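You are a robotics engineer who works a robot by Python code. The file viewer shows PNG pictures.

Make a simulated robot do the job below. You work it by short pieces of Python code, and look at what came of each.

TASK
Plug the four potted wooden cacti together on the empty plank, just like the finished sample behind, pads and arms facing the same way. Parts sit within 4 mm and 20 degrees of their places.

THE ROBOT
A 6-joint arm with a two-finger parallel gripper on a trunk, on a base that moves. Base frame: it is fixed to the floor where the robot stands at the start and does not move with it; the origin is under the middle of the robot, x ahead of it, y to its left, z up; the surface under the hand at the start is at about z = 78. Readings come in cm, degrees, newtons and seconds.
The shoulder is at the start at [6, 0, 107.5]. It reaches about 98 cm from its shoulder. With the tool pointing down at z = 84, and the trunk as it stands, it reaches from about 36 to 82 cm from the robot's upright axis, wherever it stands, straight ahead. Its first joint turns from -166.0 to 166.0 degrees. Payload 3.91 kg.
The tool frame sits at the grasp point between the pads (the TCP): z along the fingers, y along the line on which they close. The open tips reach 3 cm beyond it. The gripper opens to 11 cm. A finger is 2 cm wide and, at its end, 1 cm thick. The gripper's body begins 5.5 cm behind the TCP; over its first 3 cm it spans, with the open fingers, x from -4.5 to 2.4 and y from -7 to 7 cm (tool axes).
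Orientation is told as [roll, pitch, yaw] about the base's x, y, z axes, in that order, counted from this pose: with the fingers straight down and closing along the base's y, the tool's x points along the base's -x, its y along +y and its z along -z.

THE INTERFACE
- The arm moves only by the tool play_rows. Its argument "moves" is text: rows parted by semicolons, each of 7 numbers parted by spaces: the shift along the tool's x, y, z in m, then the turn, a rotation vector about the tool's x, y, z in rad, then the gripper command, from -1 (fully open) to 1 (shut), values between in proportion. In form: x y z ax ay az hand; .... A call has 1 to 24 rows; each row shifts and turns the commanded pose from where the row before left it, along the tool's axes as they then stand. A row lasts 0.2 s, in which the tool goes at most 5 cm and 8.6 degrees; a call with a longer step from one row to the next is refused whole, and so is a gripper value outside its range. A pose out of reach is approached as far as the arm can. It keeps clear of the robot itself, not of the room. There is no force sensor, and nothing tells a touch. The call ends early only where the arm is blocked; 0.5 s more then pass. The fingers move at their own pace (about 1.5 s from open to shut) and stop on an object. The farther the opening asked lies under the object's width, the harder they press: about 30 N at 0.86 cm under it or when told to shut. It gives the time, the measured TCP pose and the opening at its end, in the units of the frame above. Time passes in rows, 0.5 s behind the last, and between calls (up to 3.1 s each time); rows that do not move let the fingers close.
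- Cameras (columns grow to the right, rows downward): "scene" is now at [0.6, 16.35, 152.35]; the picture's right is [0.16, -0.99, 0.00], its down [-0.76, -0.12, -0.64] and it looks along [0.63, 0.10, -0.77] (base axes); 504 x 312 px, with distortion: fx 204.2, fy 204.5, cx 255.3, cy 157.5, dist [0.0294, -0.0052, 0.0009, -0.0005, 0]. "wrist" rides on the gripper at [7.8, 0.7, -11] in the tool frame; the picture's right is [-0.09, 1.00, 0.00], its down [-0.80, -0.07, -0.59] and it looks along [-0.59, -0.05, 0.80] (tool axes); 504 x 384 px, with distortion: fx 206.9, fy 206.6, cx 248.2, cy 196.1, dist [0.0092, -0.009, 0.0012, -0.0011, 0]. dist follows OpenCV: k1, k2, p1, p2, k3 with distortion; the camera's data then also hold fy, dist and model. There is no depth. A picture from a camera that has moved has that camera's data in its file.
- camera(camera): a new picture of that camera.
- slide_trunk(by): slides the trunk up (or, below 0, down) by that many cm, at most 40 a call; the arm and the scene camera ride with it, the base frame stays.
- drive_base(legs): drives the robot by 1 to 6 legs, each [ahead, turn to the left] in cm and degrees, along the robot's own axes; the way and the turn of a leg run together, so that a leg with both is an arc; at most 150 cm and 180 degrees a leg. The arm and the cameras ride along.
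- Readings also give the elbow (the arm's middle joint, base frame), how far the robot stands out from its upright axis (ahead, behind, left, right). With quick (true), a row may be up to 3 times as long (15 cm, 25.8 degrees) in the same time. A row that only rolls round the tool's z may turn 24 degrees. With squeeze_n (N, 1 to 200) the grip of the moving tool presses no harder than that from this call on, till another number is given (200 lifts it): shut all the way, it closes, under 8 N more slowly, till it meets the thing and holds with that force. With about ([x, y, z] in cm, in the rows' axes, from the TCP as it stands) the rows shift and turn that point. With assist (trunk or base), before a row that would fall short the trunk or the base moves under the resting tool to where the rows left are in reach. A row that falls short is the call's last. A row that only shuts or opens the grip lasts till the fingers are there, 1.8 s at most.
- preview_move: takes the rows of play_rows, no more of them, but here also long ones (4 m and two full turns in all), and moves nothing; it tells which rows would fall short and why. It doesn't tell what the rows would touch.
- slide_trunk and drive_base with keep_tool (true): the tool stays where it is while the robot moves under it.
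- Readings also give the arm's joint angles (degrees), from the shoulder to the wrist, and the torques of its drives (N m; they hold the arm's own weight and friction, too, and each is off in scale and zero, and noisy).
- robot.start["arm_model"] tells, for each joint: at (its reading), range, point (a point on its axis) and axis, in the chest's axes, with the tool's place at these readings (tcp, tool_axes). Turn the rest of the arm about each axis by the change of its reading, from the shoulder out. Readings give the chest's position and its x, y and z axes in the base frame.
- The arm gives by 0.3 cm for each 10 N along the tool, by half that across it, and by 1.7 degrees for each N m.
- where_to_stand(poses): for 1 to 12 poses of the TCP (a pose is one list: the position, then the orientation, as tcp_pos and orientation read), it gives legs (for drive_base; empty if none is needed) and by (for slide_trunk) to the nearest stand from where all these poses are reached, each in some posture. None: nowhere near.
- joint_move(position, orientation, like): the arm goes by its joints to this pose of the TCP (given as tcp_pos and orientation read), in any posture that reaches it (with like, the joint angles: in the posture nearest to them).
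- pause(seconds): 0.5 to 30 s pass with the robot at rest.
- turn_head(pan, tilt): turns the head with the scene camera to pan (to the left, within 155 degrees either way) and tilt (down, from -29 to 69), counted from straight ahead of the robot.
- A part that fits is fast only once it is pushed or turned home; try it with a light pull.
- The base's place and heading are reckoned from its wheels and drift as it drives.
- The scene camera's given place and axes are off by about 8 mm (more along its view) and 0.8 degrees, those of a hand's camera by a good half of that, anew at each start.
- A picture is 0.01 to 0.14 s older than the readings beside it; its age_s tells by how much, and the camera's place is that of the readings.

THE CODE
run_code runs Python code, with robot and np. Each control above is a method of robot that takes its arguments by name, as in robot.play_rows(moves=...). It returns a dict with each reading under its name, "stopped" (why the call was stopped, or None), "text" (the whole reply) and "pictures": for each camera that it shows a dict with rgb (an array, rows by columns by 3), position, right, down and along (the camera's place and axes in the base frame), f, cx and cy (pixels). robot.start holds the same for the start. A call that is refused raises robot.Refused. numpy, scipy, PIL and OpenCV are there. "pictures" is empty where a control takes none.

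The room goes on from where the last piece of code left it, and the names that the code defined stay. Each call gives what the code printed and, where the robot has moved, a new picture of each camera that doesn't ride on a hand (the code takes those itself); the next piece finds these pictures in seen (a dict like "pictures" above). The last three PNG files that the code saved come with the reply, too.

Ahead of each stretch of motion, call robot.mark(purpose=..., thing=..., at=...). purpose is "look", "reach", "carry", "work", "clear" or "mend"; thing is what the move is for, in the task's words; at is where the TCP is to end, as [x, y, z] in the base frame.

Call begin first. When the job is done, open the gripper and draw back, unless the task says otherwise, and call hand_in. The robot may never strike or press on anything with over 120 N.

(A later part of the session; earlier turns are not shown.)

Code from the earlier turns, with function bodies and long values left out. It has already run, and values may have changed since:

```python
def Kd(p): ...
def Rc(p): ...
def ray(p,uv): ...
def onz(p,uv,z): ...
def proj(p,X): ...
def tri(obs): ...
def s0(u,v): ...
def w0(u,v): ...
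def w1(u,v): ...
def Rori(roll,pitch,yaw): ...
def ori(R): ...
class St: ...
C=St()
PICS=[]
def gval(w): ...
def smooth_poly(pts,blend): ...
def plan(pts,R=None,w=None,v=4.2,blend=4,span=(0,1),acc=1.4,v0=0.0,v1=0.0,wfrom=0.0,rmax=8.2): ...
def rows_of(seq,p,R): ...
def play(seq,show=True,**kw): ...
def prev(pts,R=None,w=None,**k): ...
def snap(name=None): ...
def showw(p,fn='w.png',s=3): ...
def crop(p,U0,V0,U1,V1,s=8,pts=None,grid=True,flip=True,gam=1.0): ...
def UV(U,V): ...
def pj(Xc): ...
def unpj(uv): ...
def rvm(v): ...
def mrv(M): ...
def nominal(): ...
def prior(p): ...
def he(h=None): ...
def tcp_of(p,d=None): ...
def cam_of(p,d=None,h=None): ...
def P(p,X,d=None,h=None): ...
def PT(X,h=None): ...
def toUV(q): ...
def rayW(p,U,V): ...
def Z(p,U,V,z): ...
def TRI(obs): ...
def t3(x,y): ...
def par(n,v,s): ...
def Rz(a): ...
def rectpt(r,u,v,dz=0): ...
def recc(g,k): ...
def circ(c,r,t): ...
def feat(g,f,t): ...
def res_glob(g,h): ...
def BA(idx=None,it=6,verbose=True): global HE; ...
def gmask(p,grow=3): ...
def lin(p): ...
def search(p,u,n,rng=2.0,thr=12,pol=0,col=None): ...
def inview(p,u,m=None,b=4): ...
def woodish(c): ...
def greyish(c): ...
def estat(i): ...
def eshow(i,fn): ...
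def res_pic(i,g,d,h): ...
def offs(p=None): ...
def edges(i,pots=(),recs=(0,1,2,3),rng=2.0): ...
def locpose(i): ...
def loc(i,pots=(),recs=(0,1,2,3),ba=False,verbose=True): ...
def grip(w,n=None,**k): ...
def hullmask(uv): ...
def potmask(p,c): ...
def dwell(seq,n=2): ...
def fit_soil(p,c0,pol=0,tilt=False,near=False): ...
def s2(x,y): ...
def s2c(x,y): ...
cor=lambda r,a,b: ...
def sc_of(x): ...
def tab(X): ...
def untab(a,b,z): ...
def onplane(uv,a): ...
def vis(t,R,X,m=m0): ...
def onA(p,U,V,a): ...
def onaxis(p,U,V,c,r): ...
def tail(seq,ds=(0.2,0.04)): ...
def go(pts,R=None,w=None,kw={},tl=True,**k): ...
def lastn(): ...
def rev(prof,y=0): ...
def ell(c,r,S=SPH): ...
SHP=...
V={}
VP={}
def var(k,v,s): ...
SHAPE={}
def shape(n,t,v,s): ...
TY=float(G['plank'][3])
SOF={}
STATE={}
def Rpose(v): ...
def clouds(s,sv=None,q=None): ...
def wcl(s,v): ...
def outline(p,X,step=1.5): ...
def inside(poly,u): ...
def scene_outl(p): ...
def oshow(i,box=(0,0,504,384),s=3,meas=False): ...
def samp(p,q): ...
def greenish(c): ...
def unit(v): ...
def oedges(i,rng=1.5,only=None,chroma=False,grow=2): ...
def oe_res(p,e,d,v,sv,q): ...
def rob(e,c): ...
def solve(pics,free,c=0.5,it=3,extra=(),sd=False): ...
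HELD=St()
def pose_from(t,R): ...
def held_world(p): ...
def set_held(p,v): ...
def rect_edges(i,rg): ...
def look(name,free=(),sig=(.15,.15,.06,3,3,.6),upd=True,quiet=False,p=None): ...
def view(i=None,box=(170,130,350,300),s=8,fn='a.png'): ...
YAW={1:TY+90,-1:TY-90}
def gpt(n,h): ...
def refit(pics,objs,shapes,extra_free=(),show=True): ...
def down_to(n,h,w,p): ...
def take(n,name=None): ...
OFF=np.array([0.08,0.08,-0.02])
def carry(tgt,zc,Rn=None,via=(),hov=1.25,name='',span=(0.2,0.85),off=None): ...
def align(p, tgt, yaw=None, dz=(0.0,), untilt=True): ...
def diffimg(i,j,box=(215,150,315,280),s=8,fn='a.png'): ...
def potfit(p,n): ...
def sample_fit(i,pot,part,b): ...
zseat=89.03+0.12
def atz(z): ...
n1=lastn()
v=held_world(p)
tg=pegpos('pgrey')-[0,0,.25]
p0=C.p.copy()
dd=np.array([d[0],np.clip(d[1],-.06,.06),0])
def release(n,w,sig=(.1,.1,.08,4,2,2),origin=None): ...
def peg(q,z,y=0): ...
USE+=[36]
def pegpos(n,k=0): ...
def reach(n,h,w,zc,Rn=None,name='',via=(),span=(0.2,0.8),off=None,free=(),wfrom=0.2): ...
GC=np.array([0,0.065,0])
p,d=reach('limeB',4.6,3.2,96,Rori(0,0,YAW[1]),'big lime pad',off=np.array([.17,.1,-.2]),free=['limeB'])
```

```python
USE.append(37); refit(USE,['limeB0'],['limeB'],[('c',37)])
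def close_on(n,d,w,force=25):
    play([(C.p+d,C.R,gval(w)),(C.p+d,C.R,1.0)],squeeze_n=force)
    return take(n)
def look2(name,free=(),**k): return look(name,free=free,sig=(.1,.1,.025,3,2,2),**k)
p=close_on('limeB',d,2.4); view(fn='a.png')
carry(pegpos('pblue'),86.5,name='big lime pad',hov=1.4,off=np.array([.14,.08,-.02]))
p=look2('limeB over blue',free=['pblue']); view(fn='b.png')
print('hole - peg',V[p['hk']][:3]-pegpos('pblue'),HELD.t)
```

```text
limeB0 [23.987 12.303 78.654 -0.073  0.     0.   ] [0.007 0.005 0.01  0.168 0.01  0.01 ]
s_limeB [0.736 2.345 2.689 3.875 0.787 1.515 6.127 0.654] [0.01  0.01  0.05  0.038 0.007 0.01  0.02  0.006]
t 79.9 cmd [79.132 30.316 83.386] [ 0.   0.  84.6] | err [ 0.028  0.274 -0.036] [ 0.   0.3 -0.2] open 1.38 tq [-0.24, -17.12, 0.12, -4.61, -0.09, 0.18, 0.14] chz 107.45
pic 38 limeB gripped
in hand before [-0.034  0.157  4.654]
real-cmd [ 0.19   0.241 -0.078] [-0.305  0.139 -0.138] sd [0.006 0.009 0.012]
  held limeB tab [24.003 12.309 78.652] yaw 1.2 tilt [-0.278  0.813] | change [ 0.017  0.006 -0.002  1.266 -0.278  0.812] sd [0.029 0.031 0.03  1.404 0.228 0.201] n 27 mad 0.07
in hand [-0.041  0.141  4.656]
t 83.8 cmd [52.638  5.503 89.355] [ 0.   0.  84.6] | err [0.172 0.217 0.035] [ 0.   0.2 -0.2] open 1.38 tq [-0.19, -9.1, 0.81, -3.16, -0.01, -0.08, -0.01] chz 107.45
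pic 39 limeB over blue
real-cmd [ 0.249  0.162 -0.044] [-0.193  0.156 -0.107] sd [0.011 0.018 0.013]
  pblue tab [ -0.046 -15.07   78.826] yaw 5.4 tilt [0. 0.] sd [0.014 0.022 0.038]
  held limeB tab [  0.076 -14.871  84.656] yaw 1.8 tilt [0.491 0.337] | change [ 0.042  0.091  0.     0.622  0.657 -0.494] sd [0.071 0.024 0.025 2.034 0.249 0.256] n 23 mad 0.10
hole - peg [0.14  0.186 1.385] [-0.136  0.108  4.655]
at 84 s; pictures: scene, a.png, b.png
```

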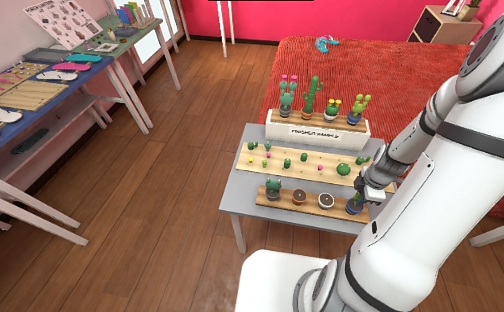

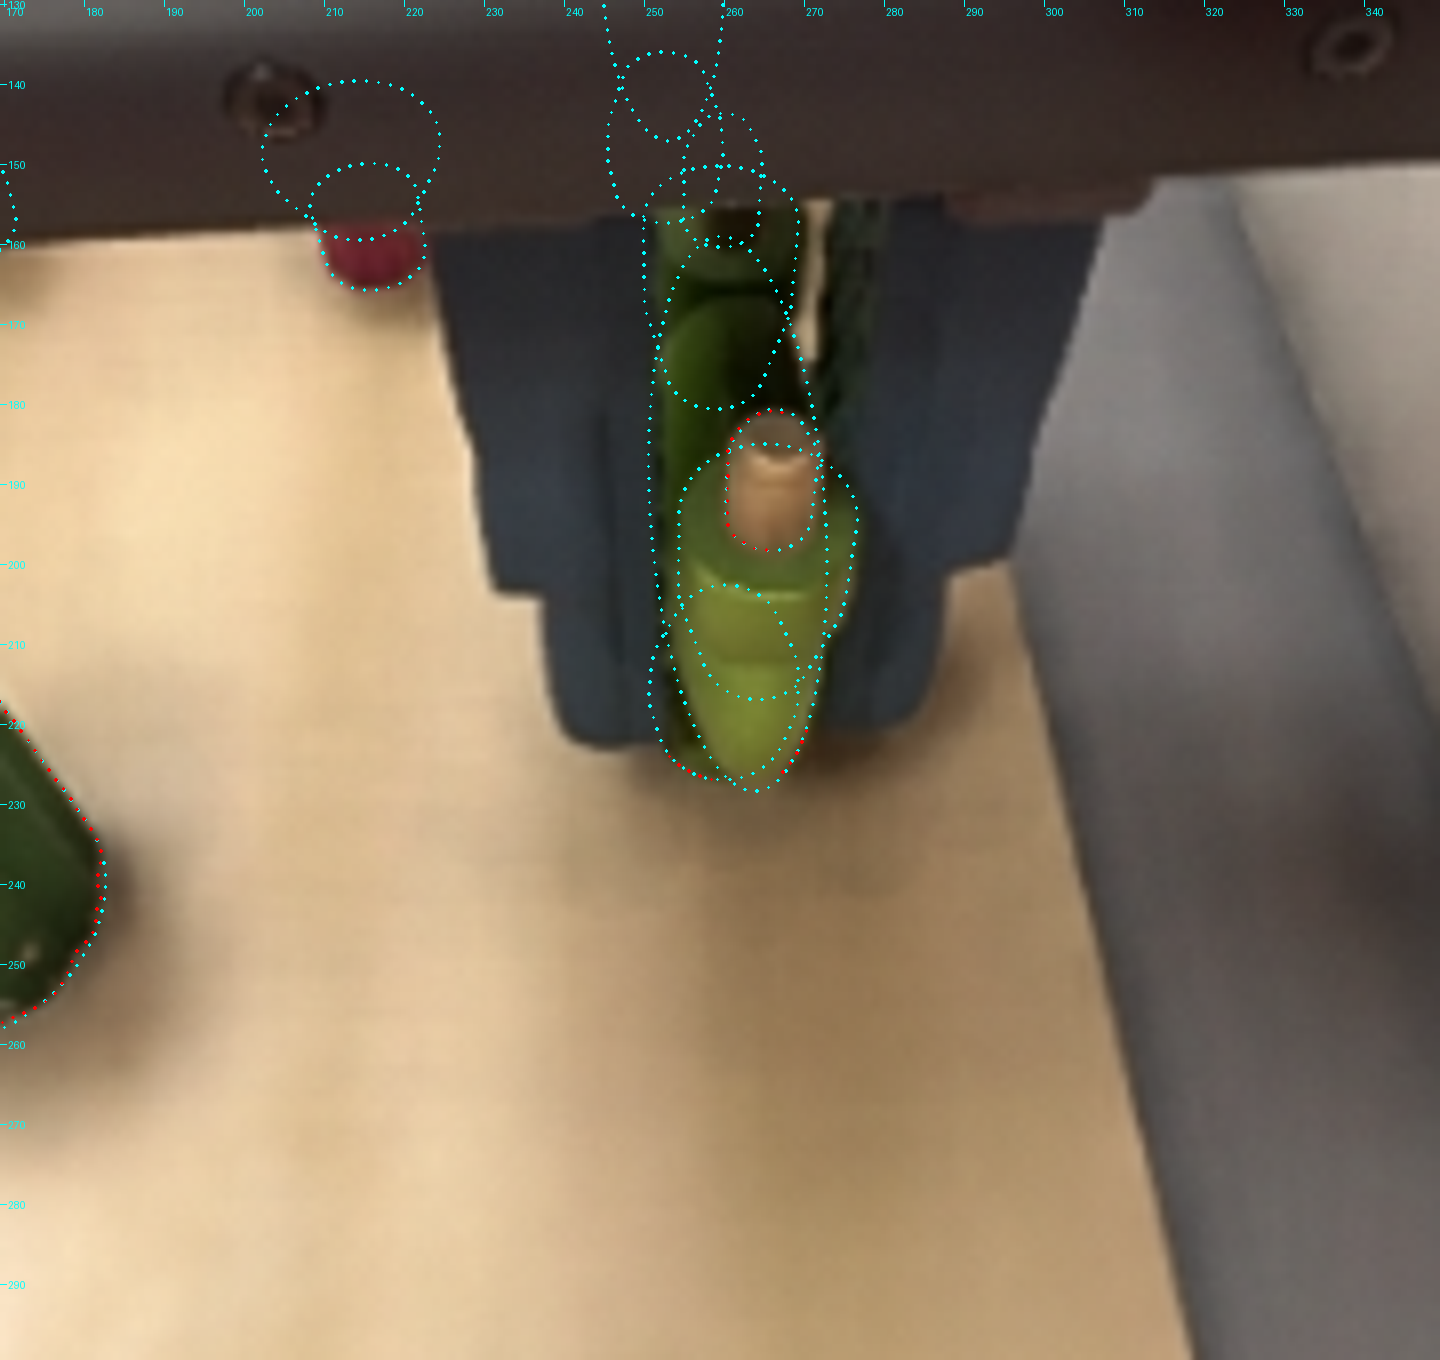

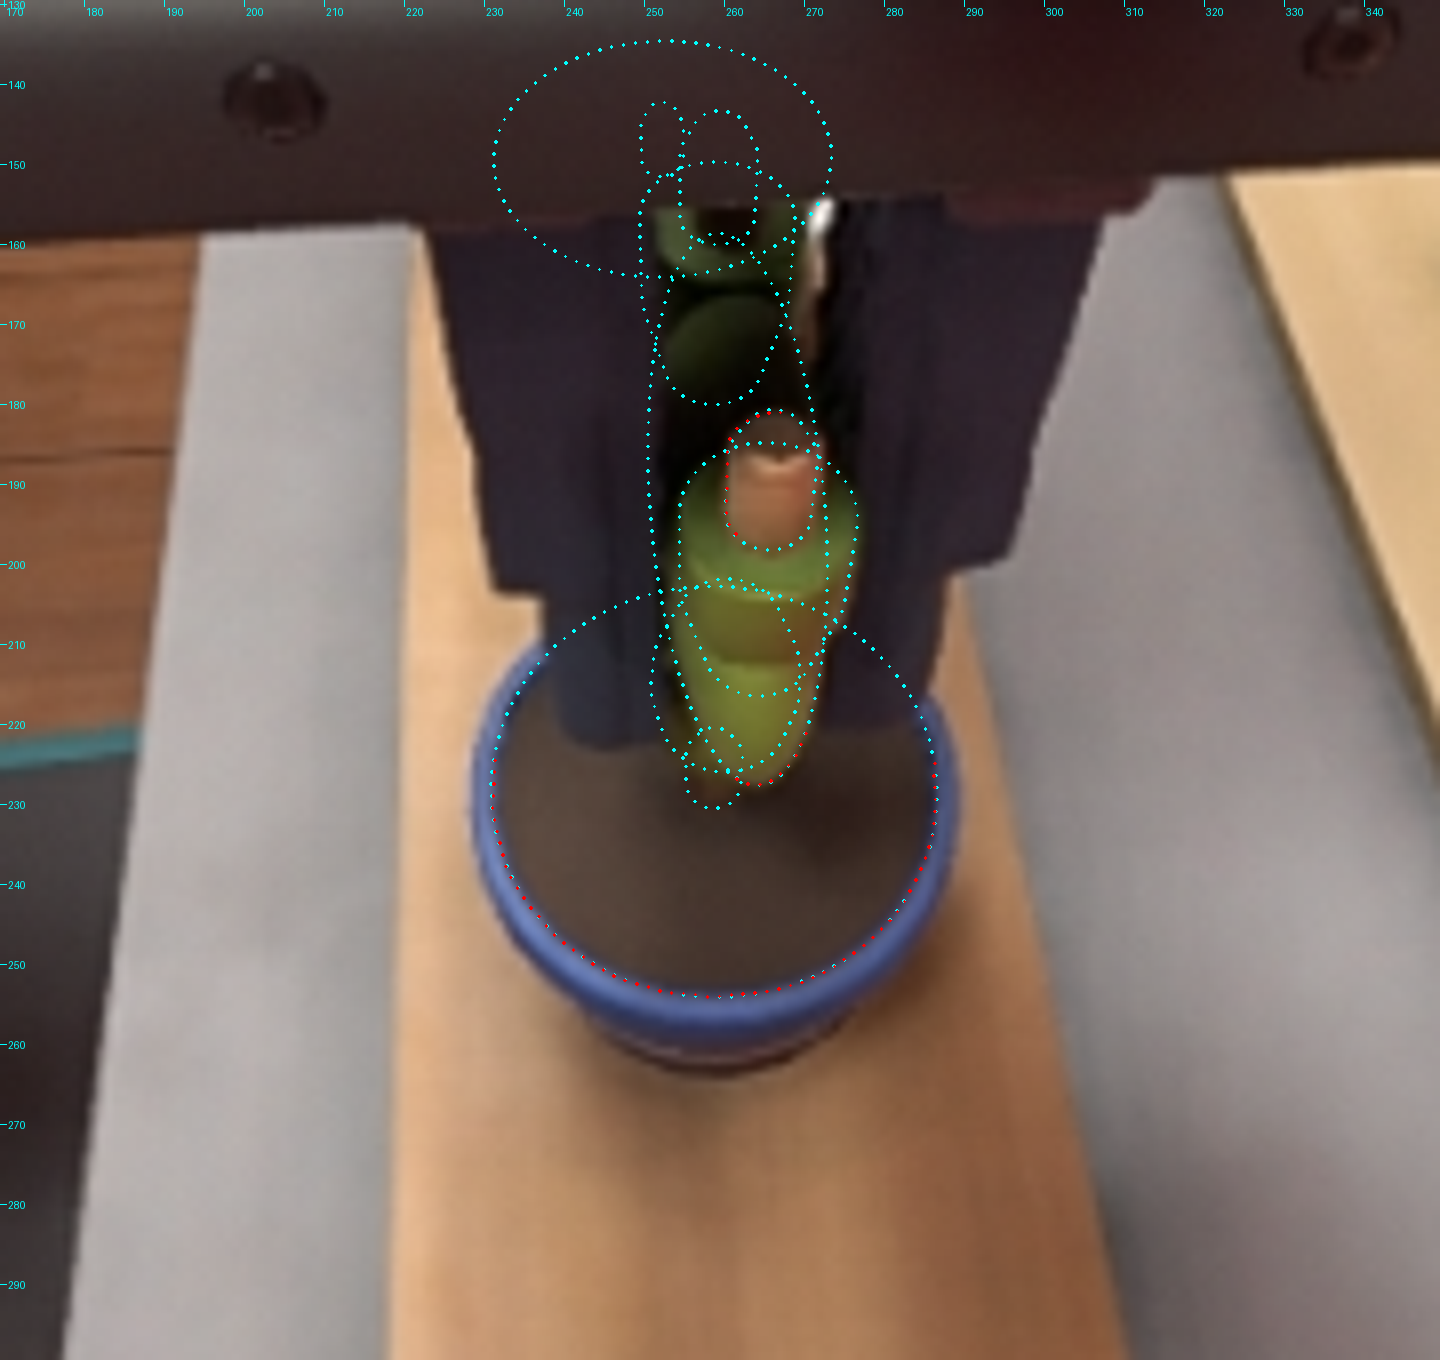

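```python
set_held(PICS[38],np.r_[V['limeB0'][:4]+[0,0,0,.6],0,0.8])
def look3(name,free=()): return look2(name,free=free,upd=False)
def plug1(tg,yaw=None,untilt=False,zs=(1.15,0.85,0.6,0.5),free=()):
    p=PICS[-1]; o0=offs(p)[0]
    play(align(p,tg,yaw,zs,untilt))
    p=look3(HELD.n+' entered',free); v=held_world(p); dz=offs(p)[0][2]-o0[2]
    print('hole - peg',v[:3]-tg,'z held back by %.2f'%dz); return v[:3]-tg,dz
def plug2(tg,press=0.15,gain=0.7,free=()):
    p=PICS[-1]; o0=offs(p)[0]; e=held_world(p)[:3]-tg; d=-gain*np.r_[e[:2],0]; p0=C.p.copy(); h=e[2]
    robot.mark(purpose='work',thing=NAME[HELD.n],at=list(p0+d-[0,0,h]))
    play([(p0+d-[0,0,z],C.R,1) for z in(0.45*h,0.9*h,h+press)])
    p=look3(HELD.n+' home',free); v=held_world(p); dz=offs(p)[0][2]-o0[2]
    print('hole - peg',v[:3]-tg,'z held back by %.2f'%dz); return v[:3]-tg,dz
NAME=dict(tealB='big teal pad',limeB='big lime pad',barrel='barrel cactus',tall='tall saguaro piece',short='short saguaro piece',top='saguaro tip',armA='saguaro arm piece',armB='saguaro arm piece',
  tealA='small teal pad',tealC='small teal pad',limeA='small lime pad',limeC='small lime pad',yelA='yellow flower',yelB='yellow flower',pinkA='pink flower',pinkB='pink flower')
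tg=pegpos('pblue')
e,dz=plug1(tg,TY,free=['pblue'])
if dz<0.15: e,dz=plug2(pegpos('pblue'),free=['pblue'])
view()
```

```text
t 84.9 cmd [52.557  5.411 88.469] [ 0.  0. 84.] | err [ 0.103  0.239 -0.009] [ 0.   0.3 -0.1] open 1.38 tq [1.0, -9.56, 0.3, -2.67, -0.1, -0.07, -0.01] chz 107.45
pic 40 limeB entered
real-cmd [0.185 0.151 0.041] [-0.192  0.133 -0.063] sd [0.01  0.018 0.013]
  pblue tab [ -0.057 -15.078  78.828] yaw 5.4 tilt [0. 0.] sd [0.014 0.022 0.038]
  held limeB tab [ -0.135 -15.016  83.85 ] yaw 3.3 tilt [0.196 0.573] | change [-0.022  0.072 -0.006  3.264  0.077 -0.219] sd [0.043 0.02  0.025 1.368 0.196 0.198] n 28 mad 0.15
hole - peg [-0.062 -0.011  0.585] z held back by 0.09
t 85.7 cmd [52.592  5.413 87.735] [ 0.  0. 84.] | err [0.278 0.267 0.205] [ 0.   0.3 -0.1] open 1.38 tq [0.26, -9.25, 0.48, -1.73, 0.02, 0.02, -0.02] chz 107.46
pic 41 limeB home
real-cmd [0.236 0.174 0.15 ] [-0.252  0.182 -0.111] sd [0.01  0.018 0.013]
  pblue tab [ -0.028 -15.062  78.826] yaw 5.4 tilt [0. 0.] sd [0.014 0.023 0.038]
  held limeB tab [  0.077 -14.96   83.233] yaw -0.2 tilt [0.438 0.215] | change [ 0.113  0.088  0.001 -0.221  0.379 -0.625] sd [0.023 0.022 0.025 0.222 0.239 0.225] n 28 mad 0.11
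hole - peg [ 0.032  0.017 -0.041] z held back by 0.11
at 86 s; pictures: scene, a.png
```

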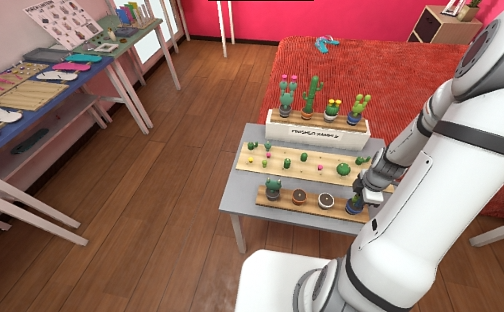

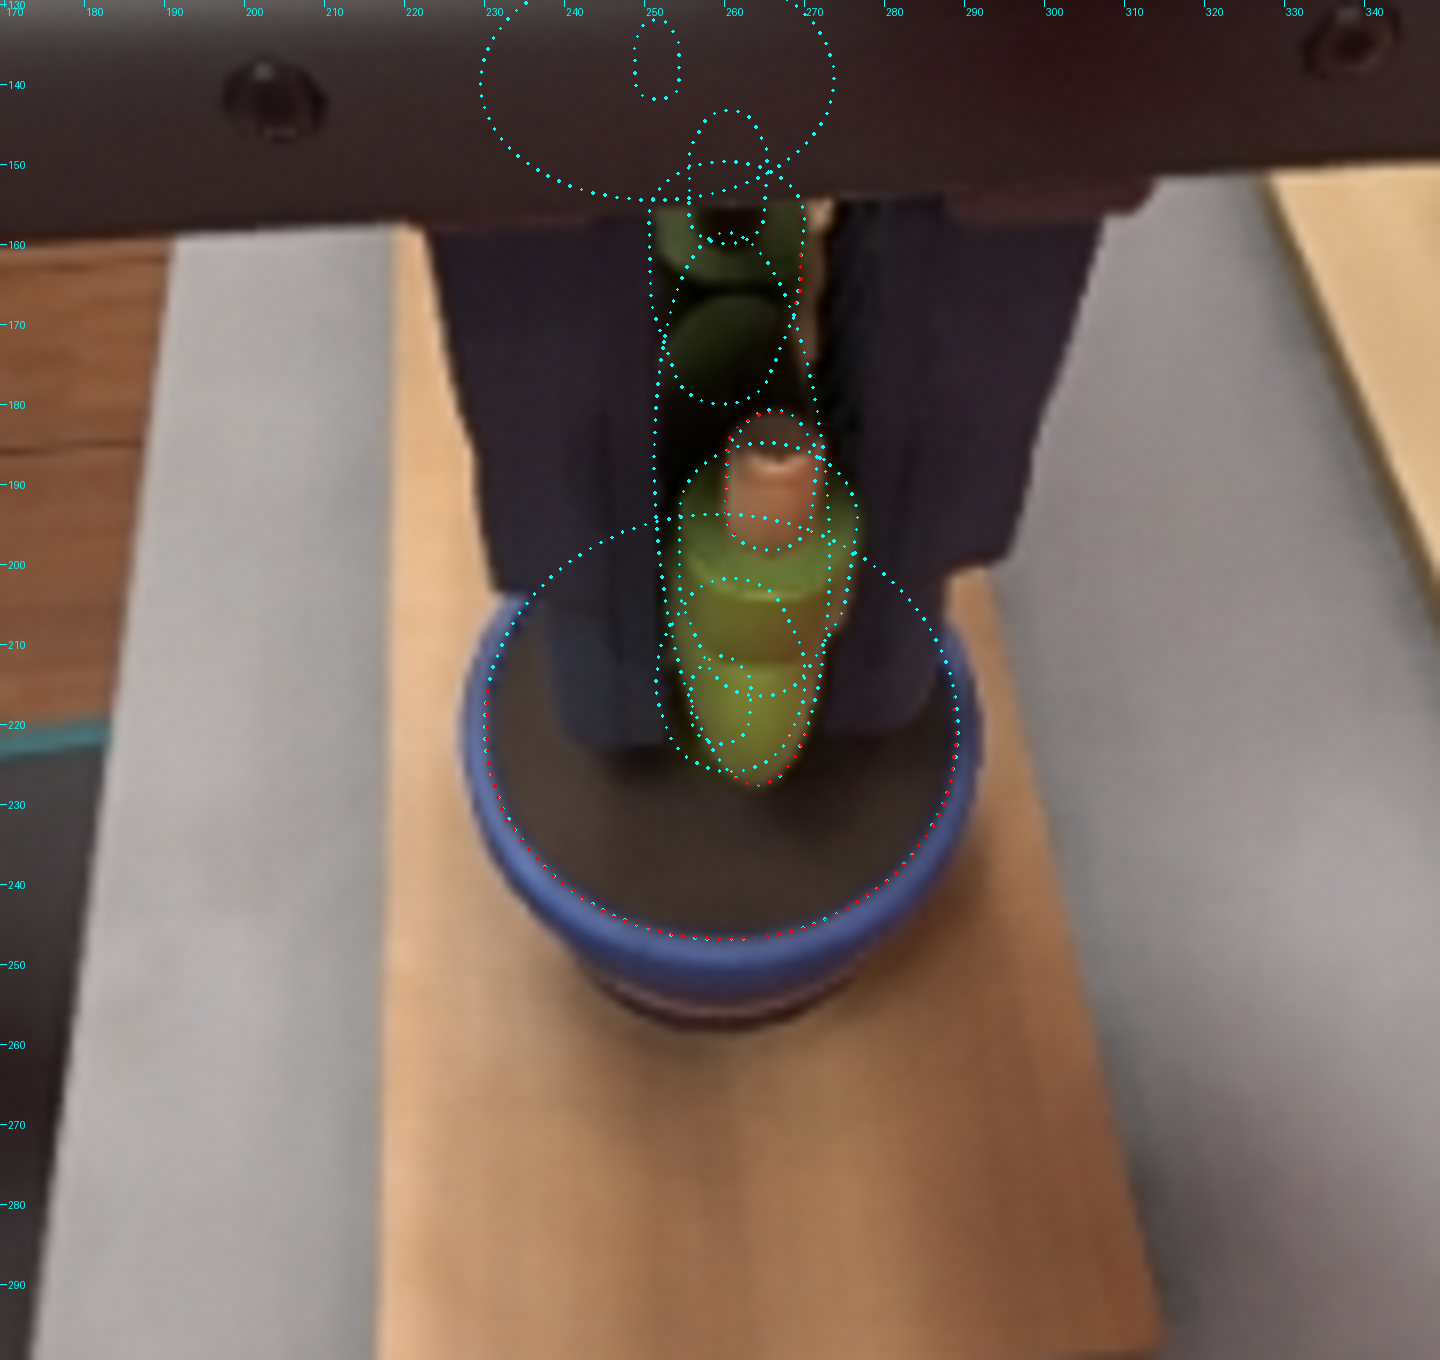

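```python
def letgo(n,w,origin,free=()):
    robot.mark(purpose='clear',thing=NAME[n],at=list(C.p+[0,0,6]))
    release(n,w,origin=origin)
    p=look(n+' released',free=[n]+list(free)); USE.append(lastn()); return p
letgo('limeB',3.2,pegpos('pblue'),['pblue']); view(fn='a.png')
p,d=reach('barrel',4.4,7.0,93.5,Rori(0,0,YAW[1]-5.5),NAME['barrel'],off=np.array([.17,.17,-.05]),free=['barrel']); view(fn='b.png')
```

```text
t 86.5 cmd [52.592  5.413 87.735] [ 0.  0. 84.] | err [ 0.198  0.107 -0.045] [ 0.   0.3 -0.1] open 3.16 tq [-0.12, -10.35, 0.27, -1.93, 0.02, 0.04, 0.05] chz 107.45
pic 42 limeB released
real-cmd [0.216 0.15  0.   ] [-0.222  0.089 -0.039] sd [0.01  0.018 0.012]
  limeB tab [  0.033 -15.014  83.425] yaw -1.3 tilt [ 1.275 -0.604] sd [0.016 0.034 0.064]
  pblue tab [ -0.045 -15.096  78.832] yaw 5.4 tilt [0. 0.] sd [0.015 0.023 0.039]
t 89.5 cmd [70.112  5.797 83.19 ] [ 0.   0.  79.1] | err [ 0.088 -0.167  0.02 ] [0.1 0.2 0.2] open 6.98 tq [-0.61, -14.83, 0.5, -4.15, -0.12, 0.13, 0.09] chz 107.45
pic 43 at barrel
real-cmd [0.112 0.01  0.035] [-0.081  0.263  0.114] sd [0.005 0.004 0.006]
  barrel tab [ 17.428 -13.017  78.712] yaw -6.7 tilt [0. 0.] sd [0.014 0.016 0.019]
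to go [ 0.07   0.177 -0.113]
at 90 s; pictures: scene, a.png, b.png
```

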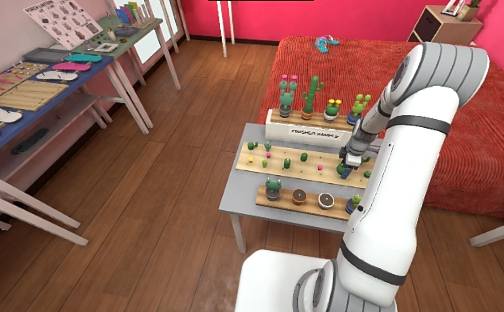

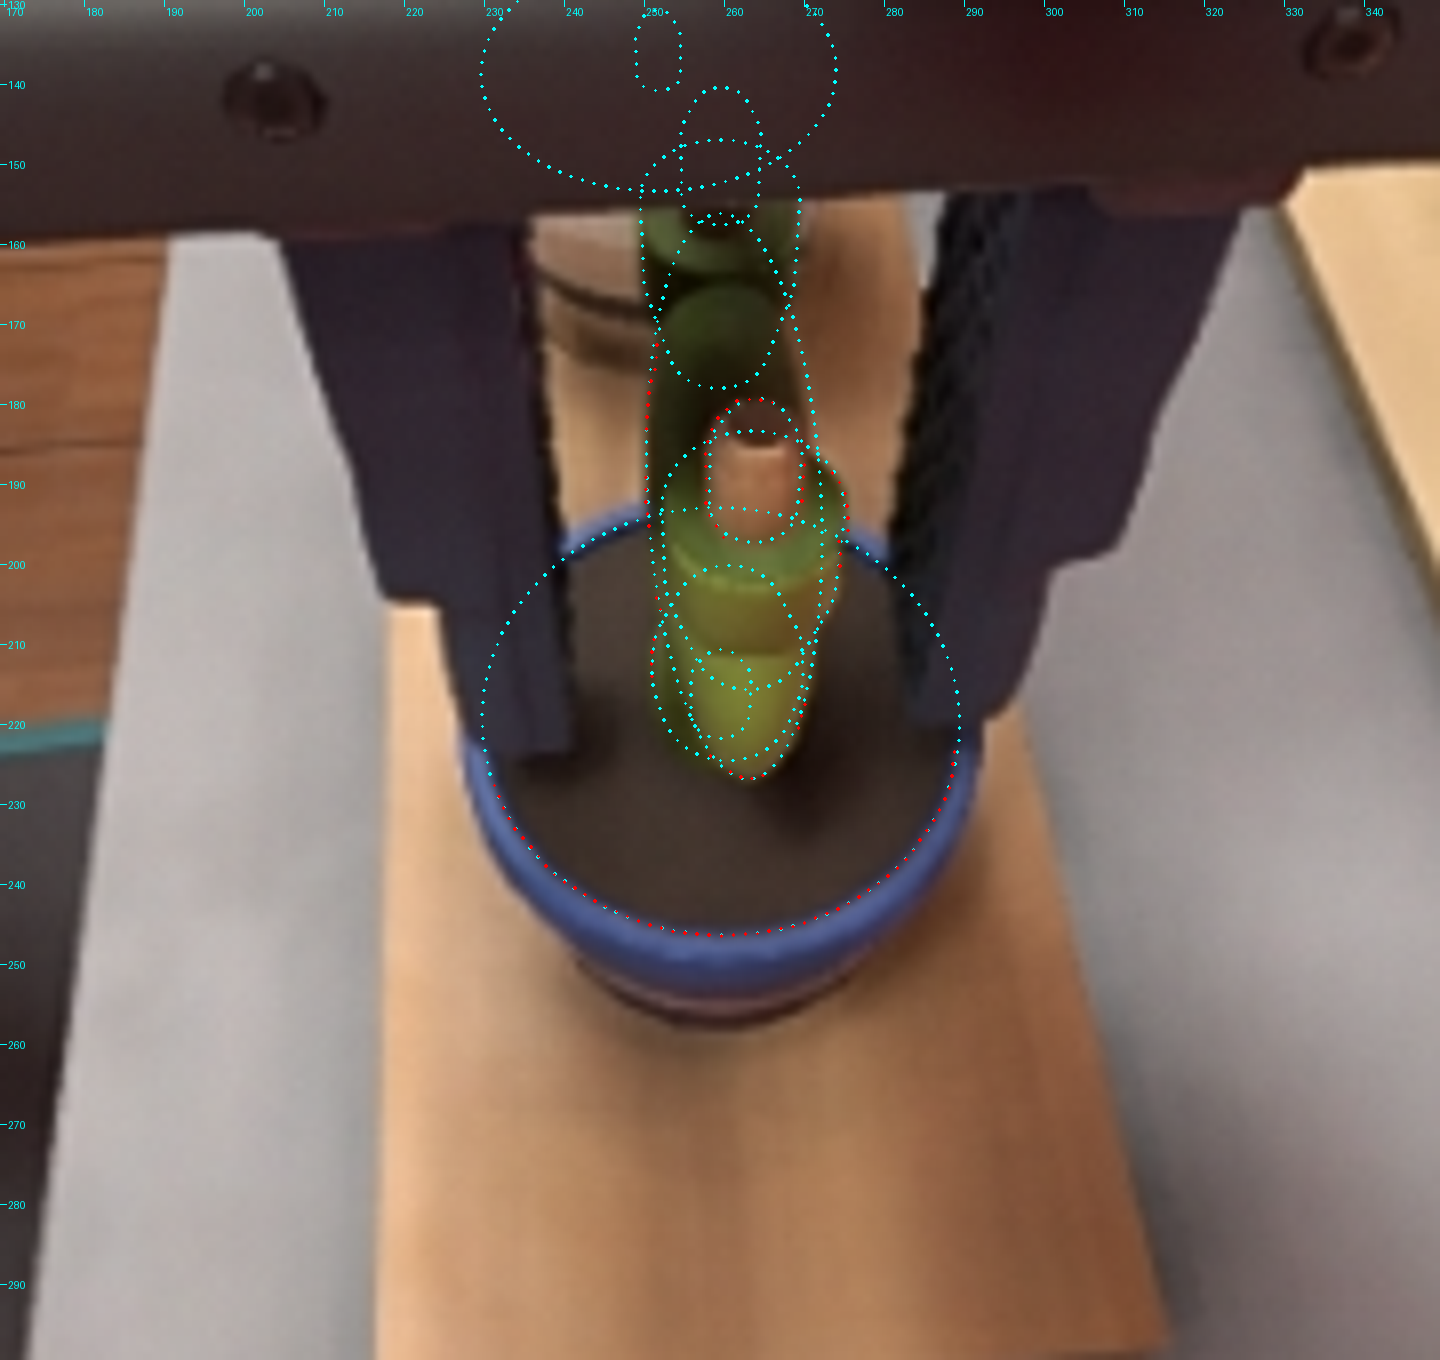

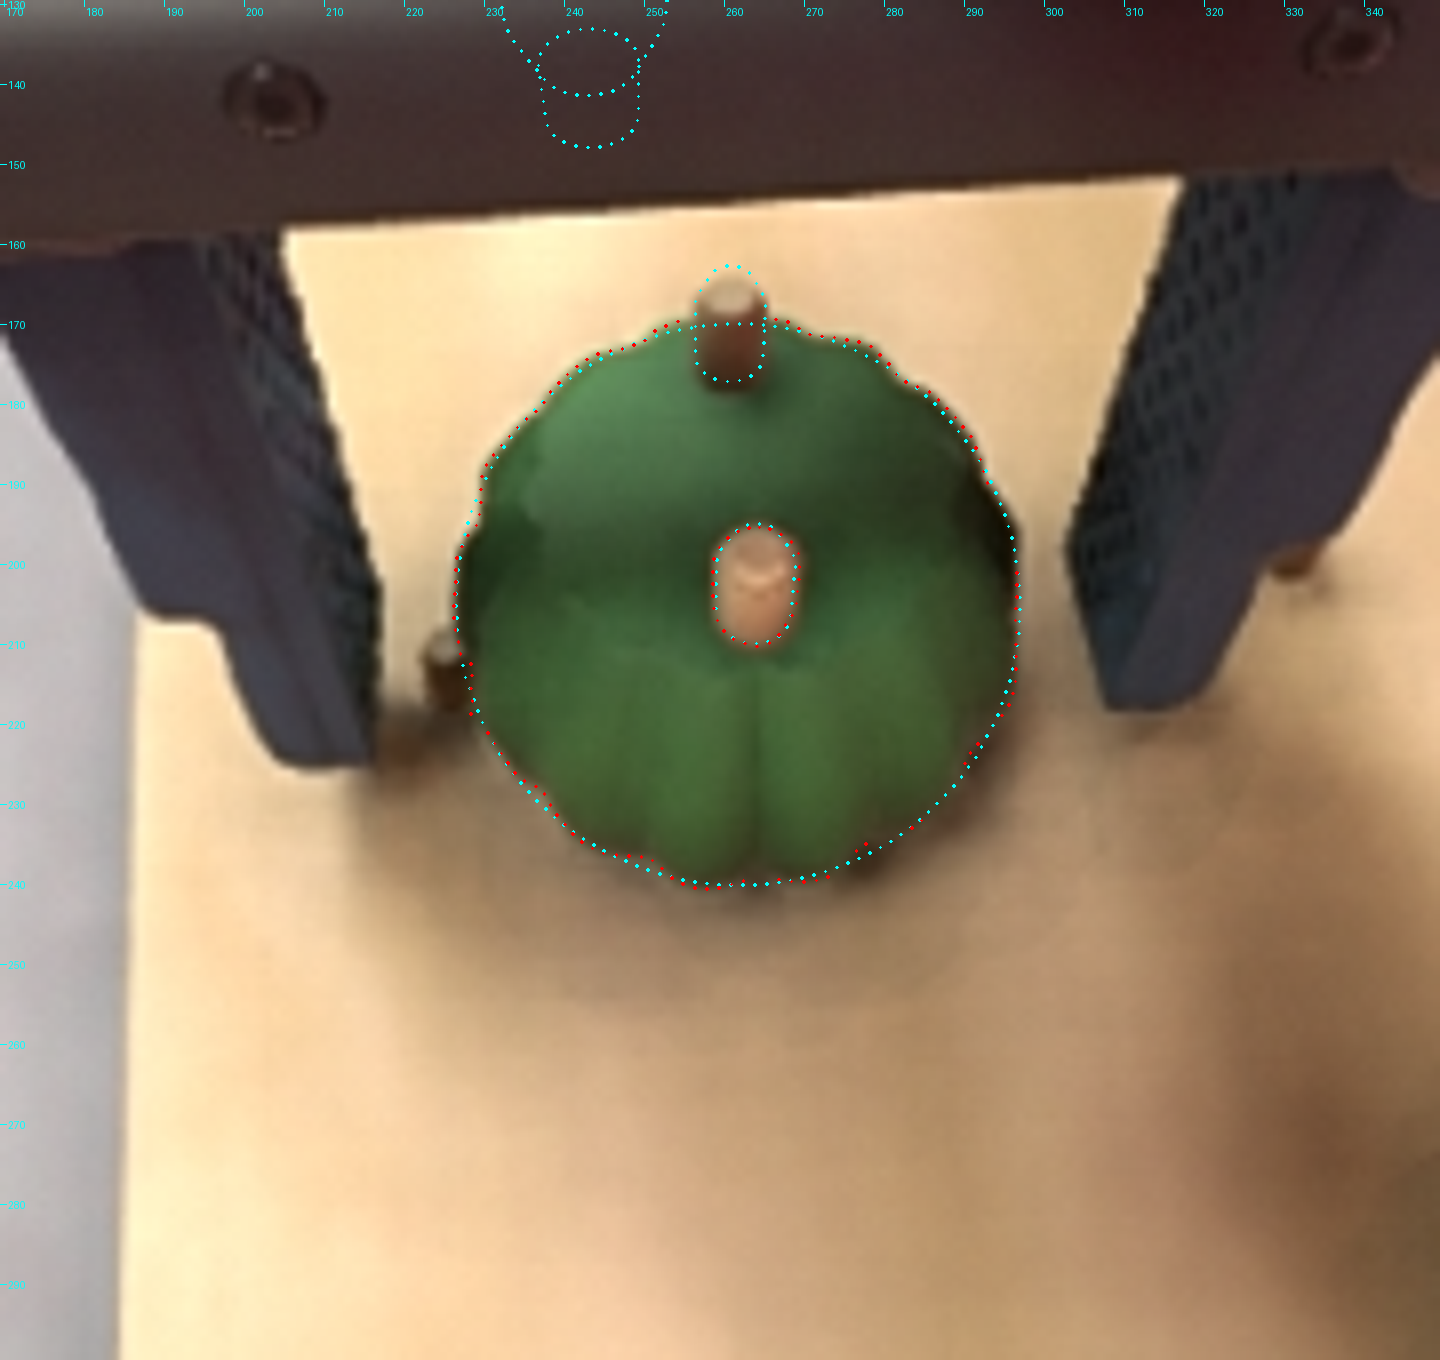

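```python
def release(n,w,sig=(.05,.05,.02,4,2,2),origin=None):
    v=held_world(PICS[-1]); grip(w); HELD.n=None
    if origin is not None: v[:3]=origin; v[4:]=0
    if SHAPE[SOF[n]] in('seg','top','flo'): sig=(*sig[:3],.01,*sig[4:])
    var(n+'1',v,sig); STATE[n]=n+'1'
for n,par_ in(('limeB','pblue'),('tealB','pgrey')): VP[n+'1']=(np.r_[pegpos(par_),TY,0,0],np.array([.05,.05,.02,4,2,2]))
def take(n,name=None):
    p=snap(name or n+' gripped'); p['state']=dict(STATE); i=lastn()
    for rg,c in((3.5,1.5),(2,.8),(1.3,.4)):
        rect_edges(i,rg); oedges(i,rg,only=[k for k in STATE if k!=n]); solve([i],[('c',i)],c,2)
    HELD.n=n; set_held(p,V[STATE[n]]); print('in hand before',HELD.t)
    pegged=SHAPE[SOF[n]] in('big','sml','smp','arm')
    look(None,p=p,sig=(.03,.03,.015,2,1.5,1.5) if pegged else (.1,.04,.015,2,.7,.7)); print('in hand',HELD.t); return p
USE.append(43); refit(USE,['barrel0','limeB1','pblue1','tealB1'],['barrel'],[('c',43)])
p=close_on('barrel',d*[.7,1,0],6.2); view(fn='a.png')
carry(pegpos('pwhite'),86.5,Rn=Rz(TY-held_world(p)[3])@C.R,name=NAME['barrel'],hov=1.45,off=np.array([.2,.13,-.02]))
p=look3('barrel over white',free=['pwhite']); view(fn='b.png')
print('hole - peg',held_world(p)[:3]-pegpos('pwhite'),HELD.t)
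```

```text
barrel0 [ 17.426 -13.029  78.759  -6.376   0.      0.   ] [0.005 0.004 0.014 0.22  0.01  0.01 ]
limeB1 [  0.009 -15.046  83.287  -1.019   0.331  -0.167] [0.016 0.032 0.02  0.365 0.282 0.198]
pblue1 [ -0.039 -15.082  78.802   5.435   0.      0.   ] [0.011 0.01  0.012 0.01  0.01  0.01 ]
tealB1 [-0.14  15.032 83.281 -0.358  0.05  -0.004] [0.01  0.029 0.019 0.314 0.194 0.114]
s_barrel [2.737 4.145 1.389 1.5   1.734 0.595] [0.006 0.016 0.005 0.3   0.019 0.012]
t 90.5 cmd [70.161  5.974 83.19 ] [ 0.   0.  79.1] | err [ 0.049  0.076 -0.01 ] [-0.1  0.   0.1] open 5.45 tq [0.18, -14.86, 0.58, -2.65, 0.03, -0.03, 0.04] chz 107.46
pic 44 barrel gripped
in hand before [0.079 0.049 4.417]
real-cmd [ 0.13   0.076 -0.014] [0.018 0.01  0.127] sd [0.005 0.004 0.006]
  held barrel tab [ 17.43  -13.018  78.763] yaw -7.2 tilt [ 0.132 -0.14 ] | change [ 0.004  0.013  0.004 -0.875  0.135 -0.146] sd [0.027 0.02  0.014 1.149 0.281 0.544] n 108 mad 0.35
in hand [0.066 0.047 4.413]
t 93.6 cmd [53.618 15.682 89.151] [ 0.   0.  86.3] | err [-0.068 -0.072 -0.031] [-0.1  0.1  0.1] open 5.45 tq [-0.04, -8.65, 0.02, -2.29, -0.15, -0.11, 0.17] chz 107.45
pic 45 barrel over white
real-cmd [0.034 0.018 0.083] [-0.026  0.032  0.063] sd [0.005 0.004 0.009]
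  pwhite tab [ 0.105 -4.922 78.83 ] yaw 5.4 tilt [0. 0.] sd [0.014 0.016 0.039]
  held barrel tab [-0.055 -5.025 84.83 ] yaw -0.5 tilt [-0.012  0.241] | change [-0.016 -0.027  0.009 -0.408 -0.118  0.344] sd [0.026 0.024 0.021 0.296 0.299 0.353] n 131 mad 0.30
hole - peg [-0.154 -0.061  1.547] [0.066 0.047 4.413]
at 94 s; pictures: scene, a.png, b.png
```

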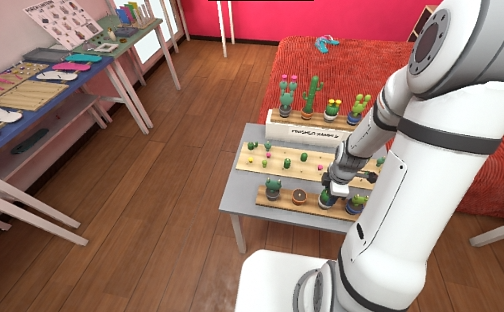

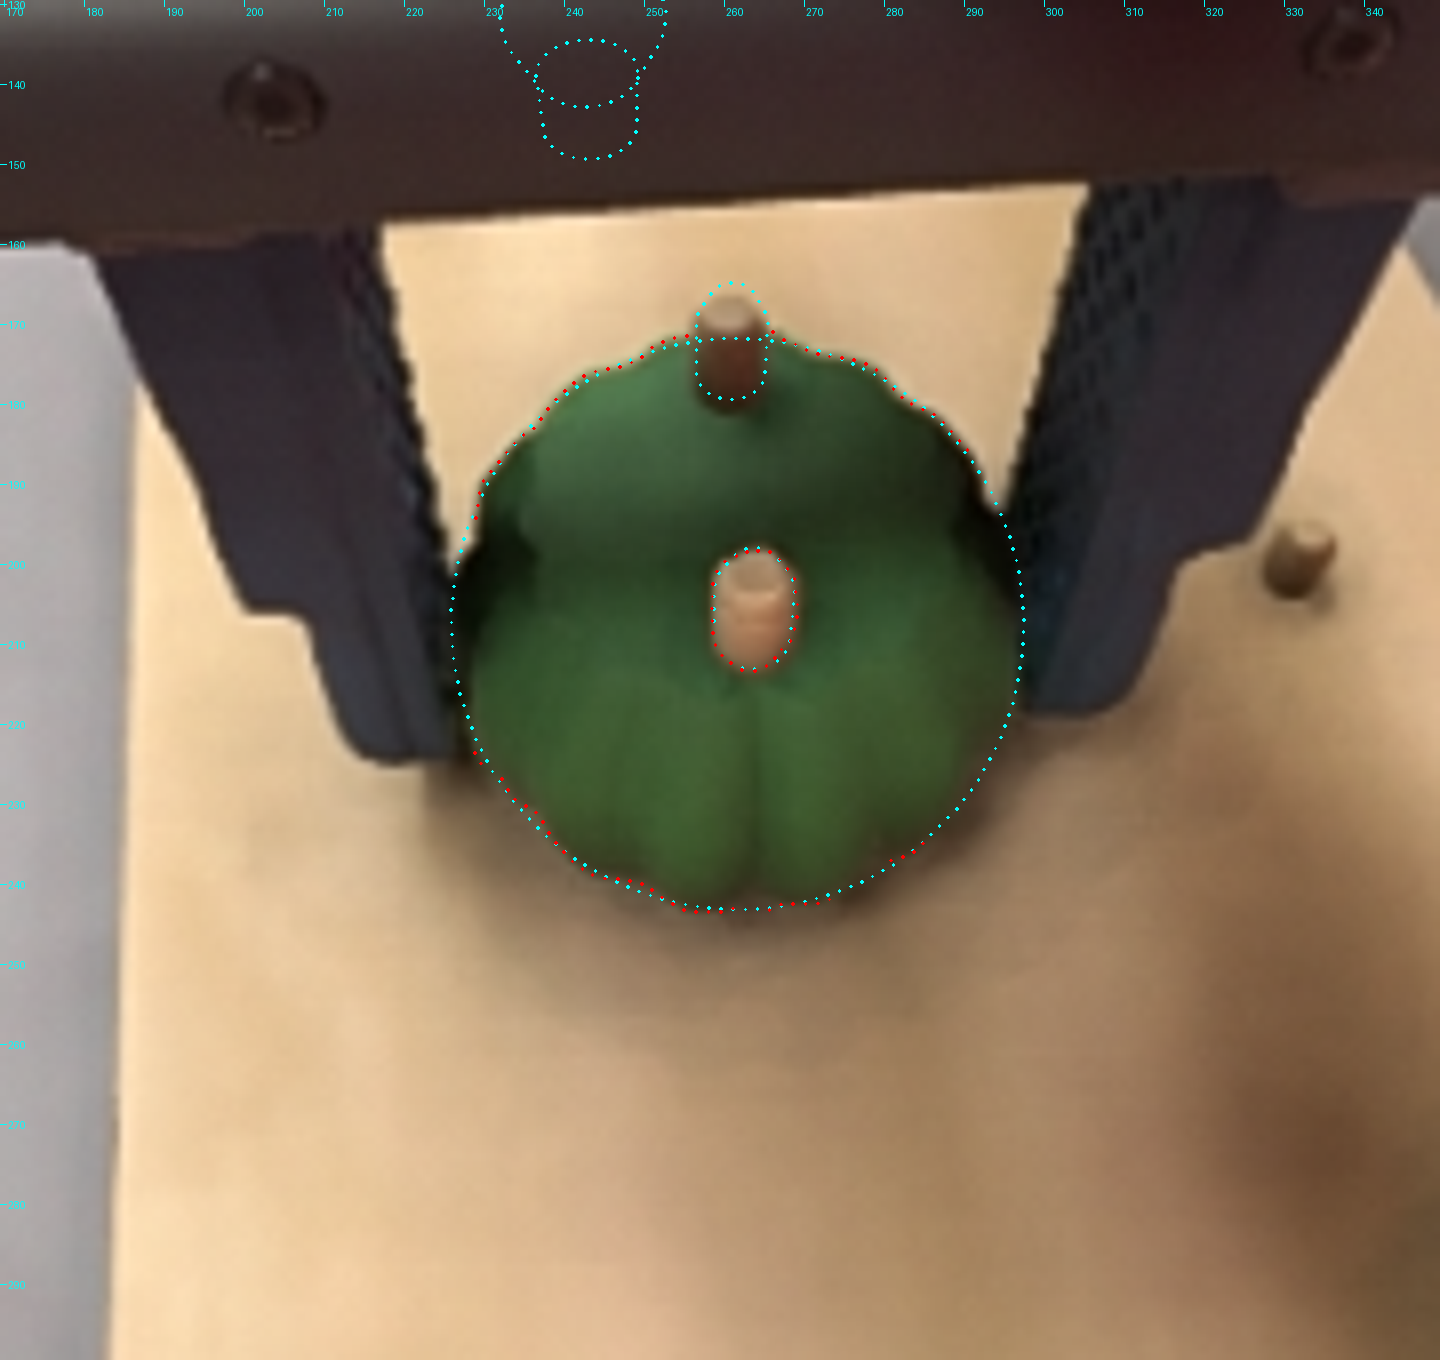

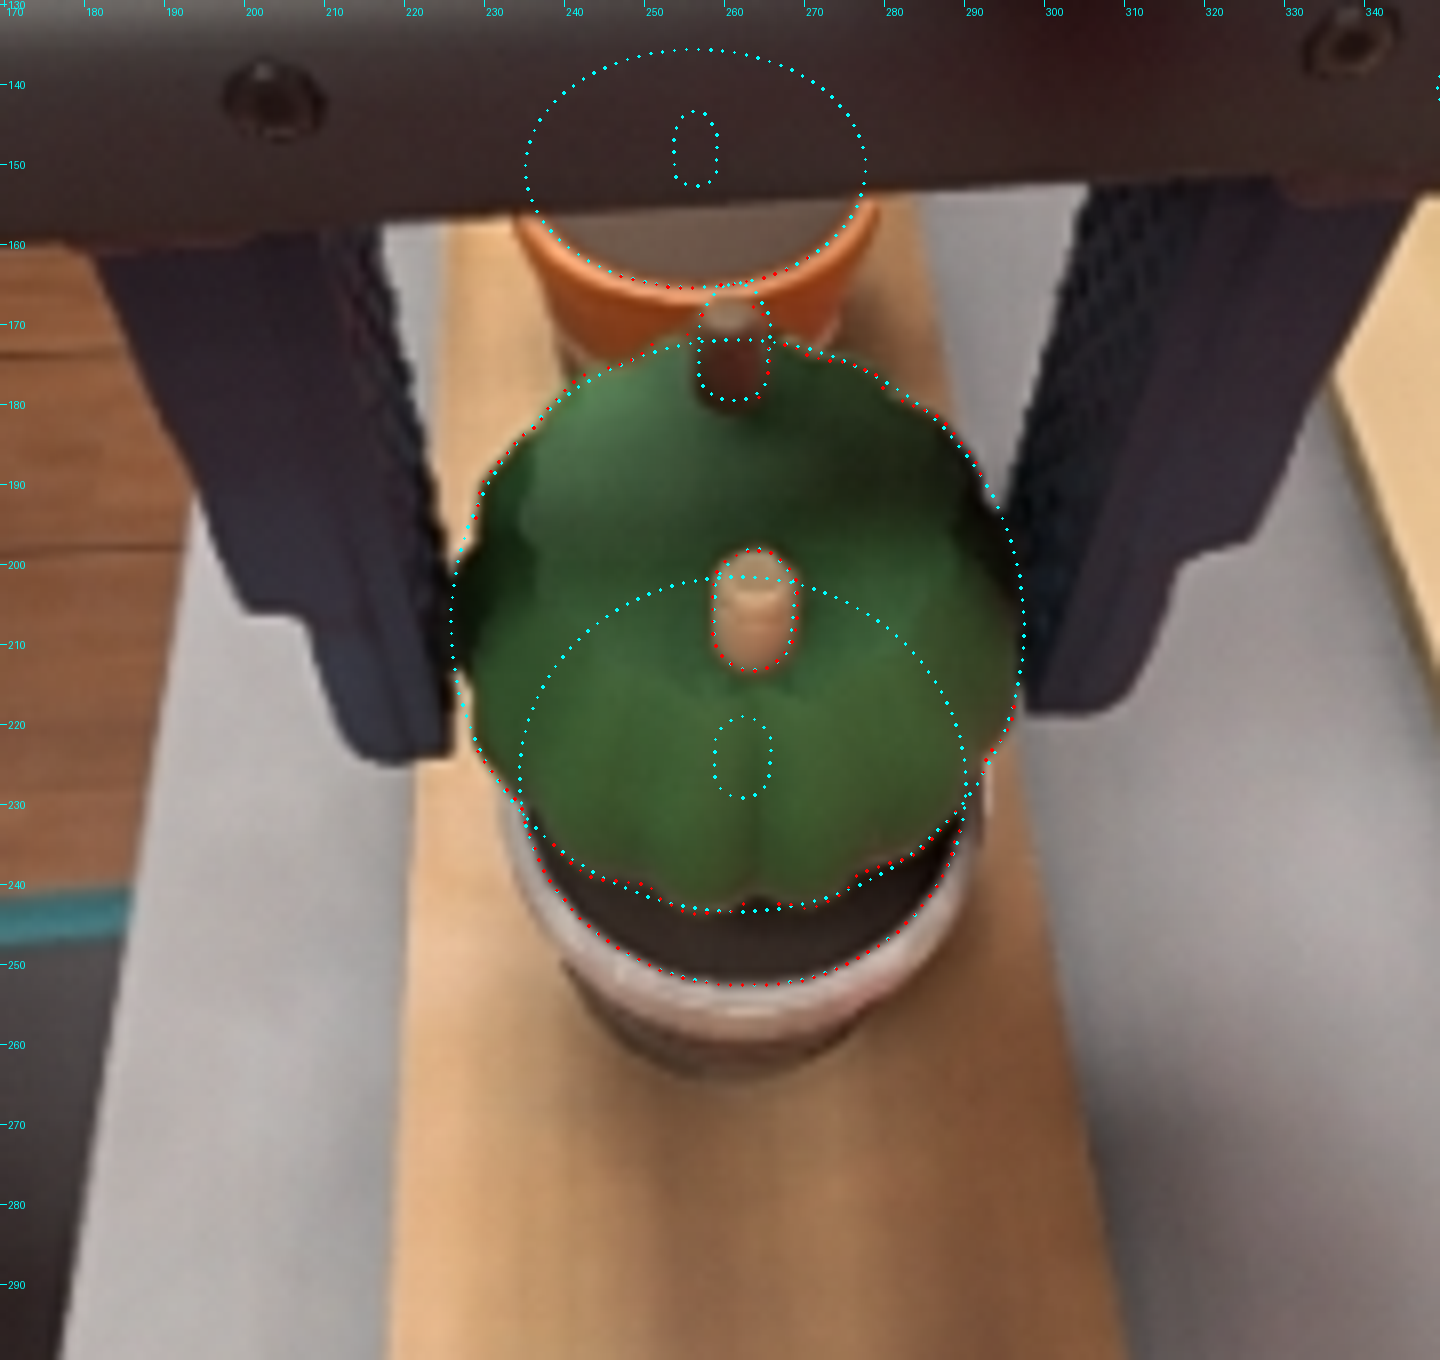

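```python
def plug1(tg,yaw=None,untilt=False,zs=(1.15,0.85,0.6,0.5),free=(),gain=0.75):
    p=PICS[-1]; o0=offs(p)[0]; e=held_world(p)[:3]-tg
    play(align(p,tg+(1-gain)*np.r_[e[:2],0],yaw,zs,untilt))
    p=look3(HELD.n+' entered',free); v=held_world(p); dz=offs(p)[0][2]-o0[2]
    print('hole - peg',v[:3]-tg,'z held back by %.2f'%dz); return v[:3]-tg,dz
V['pwhite1'][1]+=0.02
tg=pegpos('pwhite')+[0,0,0.11]
e,dz=plug1(tg)
if dz<0.15: e,dz=plug2(tg)
view()
```

```text
t 94.7 cmd [53.733 15.743 88.214] [ 0.   0.  86.3] | err [-0.083 -0.003 -0.104] [-0.1  0.1  0.1] open 5.45 tq [-0.01, -9.35, 0.33, -2.2, -0.08, -0.04, 0.09] chz 107.45
pic 46 barrel entered
real-cmd [-0.022 -0.019 -0.026] [-0.011  0.035  0.063] sd [0.005 0.004 0.009]
  held barrel tab [-0.018 -5.018 83.772] yaw -0.4 tilt [-0.254  0.477] | change [-0.037 -0.048 -0.004 -0.296 -0.374  0.576] sd [0.028 0.024 0.022 0.282 0.296 0.374] n 123 mad 0.31
hole - peg [-0.094 -0.056  0.391] z held back by -0.11
t 95.4 cmd [53.799 15.782 87.673] [ 0.   0.  86.3] | err [ 0.061 -0.032  0.047] [0.  0.1 0.1] open 5.45 tq [-1.05, -9.28, 0.33, -3.0, 0.03, -0.26, 0.08] chz 107.46
pic 47 barrel home
real-cmd [0.072 0.016 0.145] [0.013 0.091 0.085] sd [0.004 0.003 0.009]
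  held barrel tab [ 0.138 -4.932 83.404] yaw -0.4 tilt [-0.269  0.454] | change [-0.03  -0.054 -0.002 -0.326 -0.414  0.498] sd [0.027 0.025 0.022 0.307 0.302 0.365] n 121 mad 0.31
hole - peg [0.062 0.02  0.021] z held back by 0.17
at 95 s; pictures: scene, a.png
```

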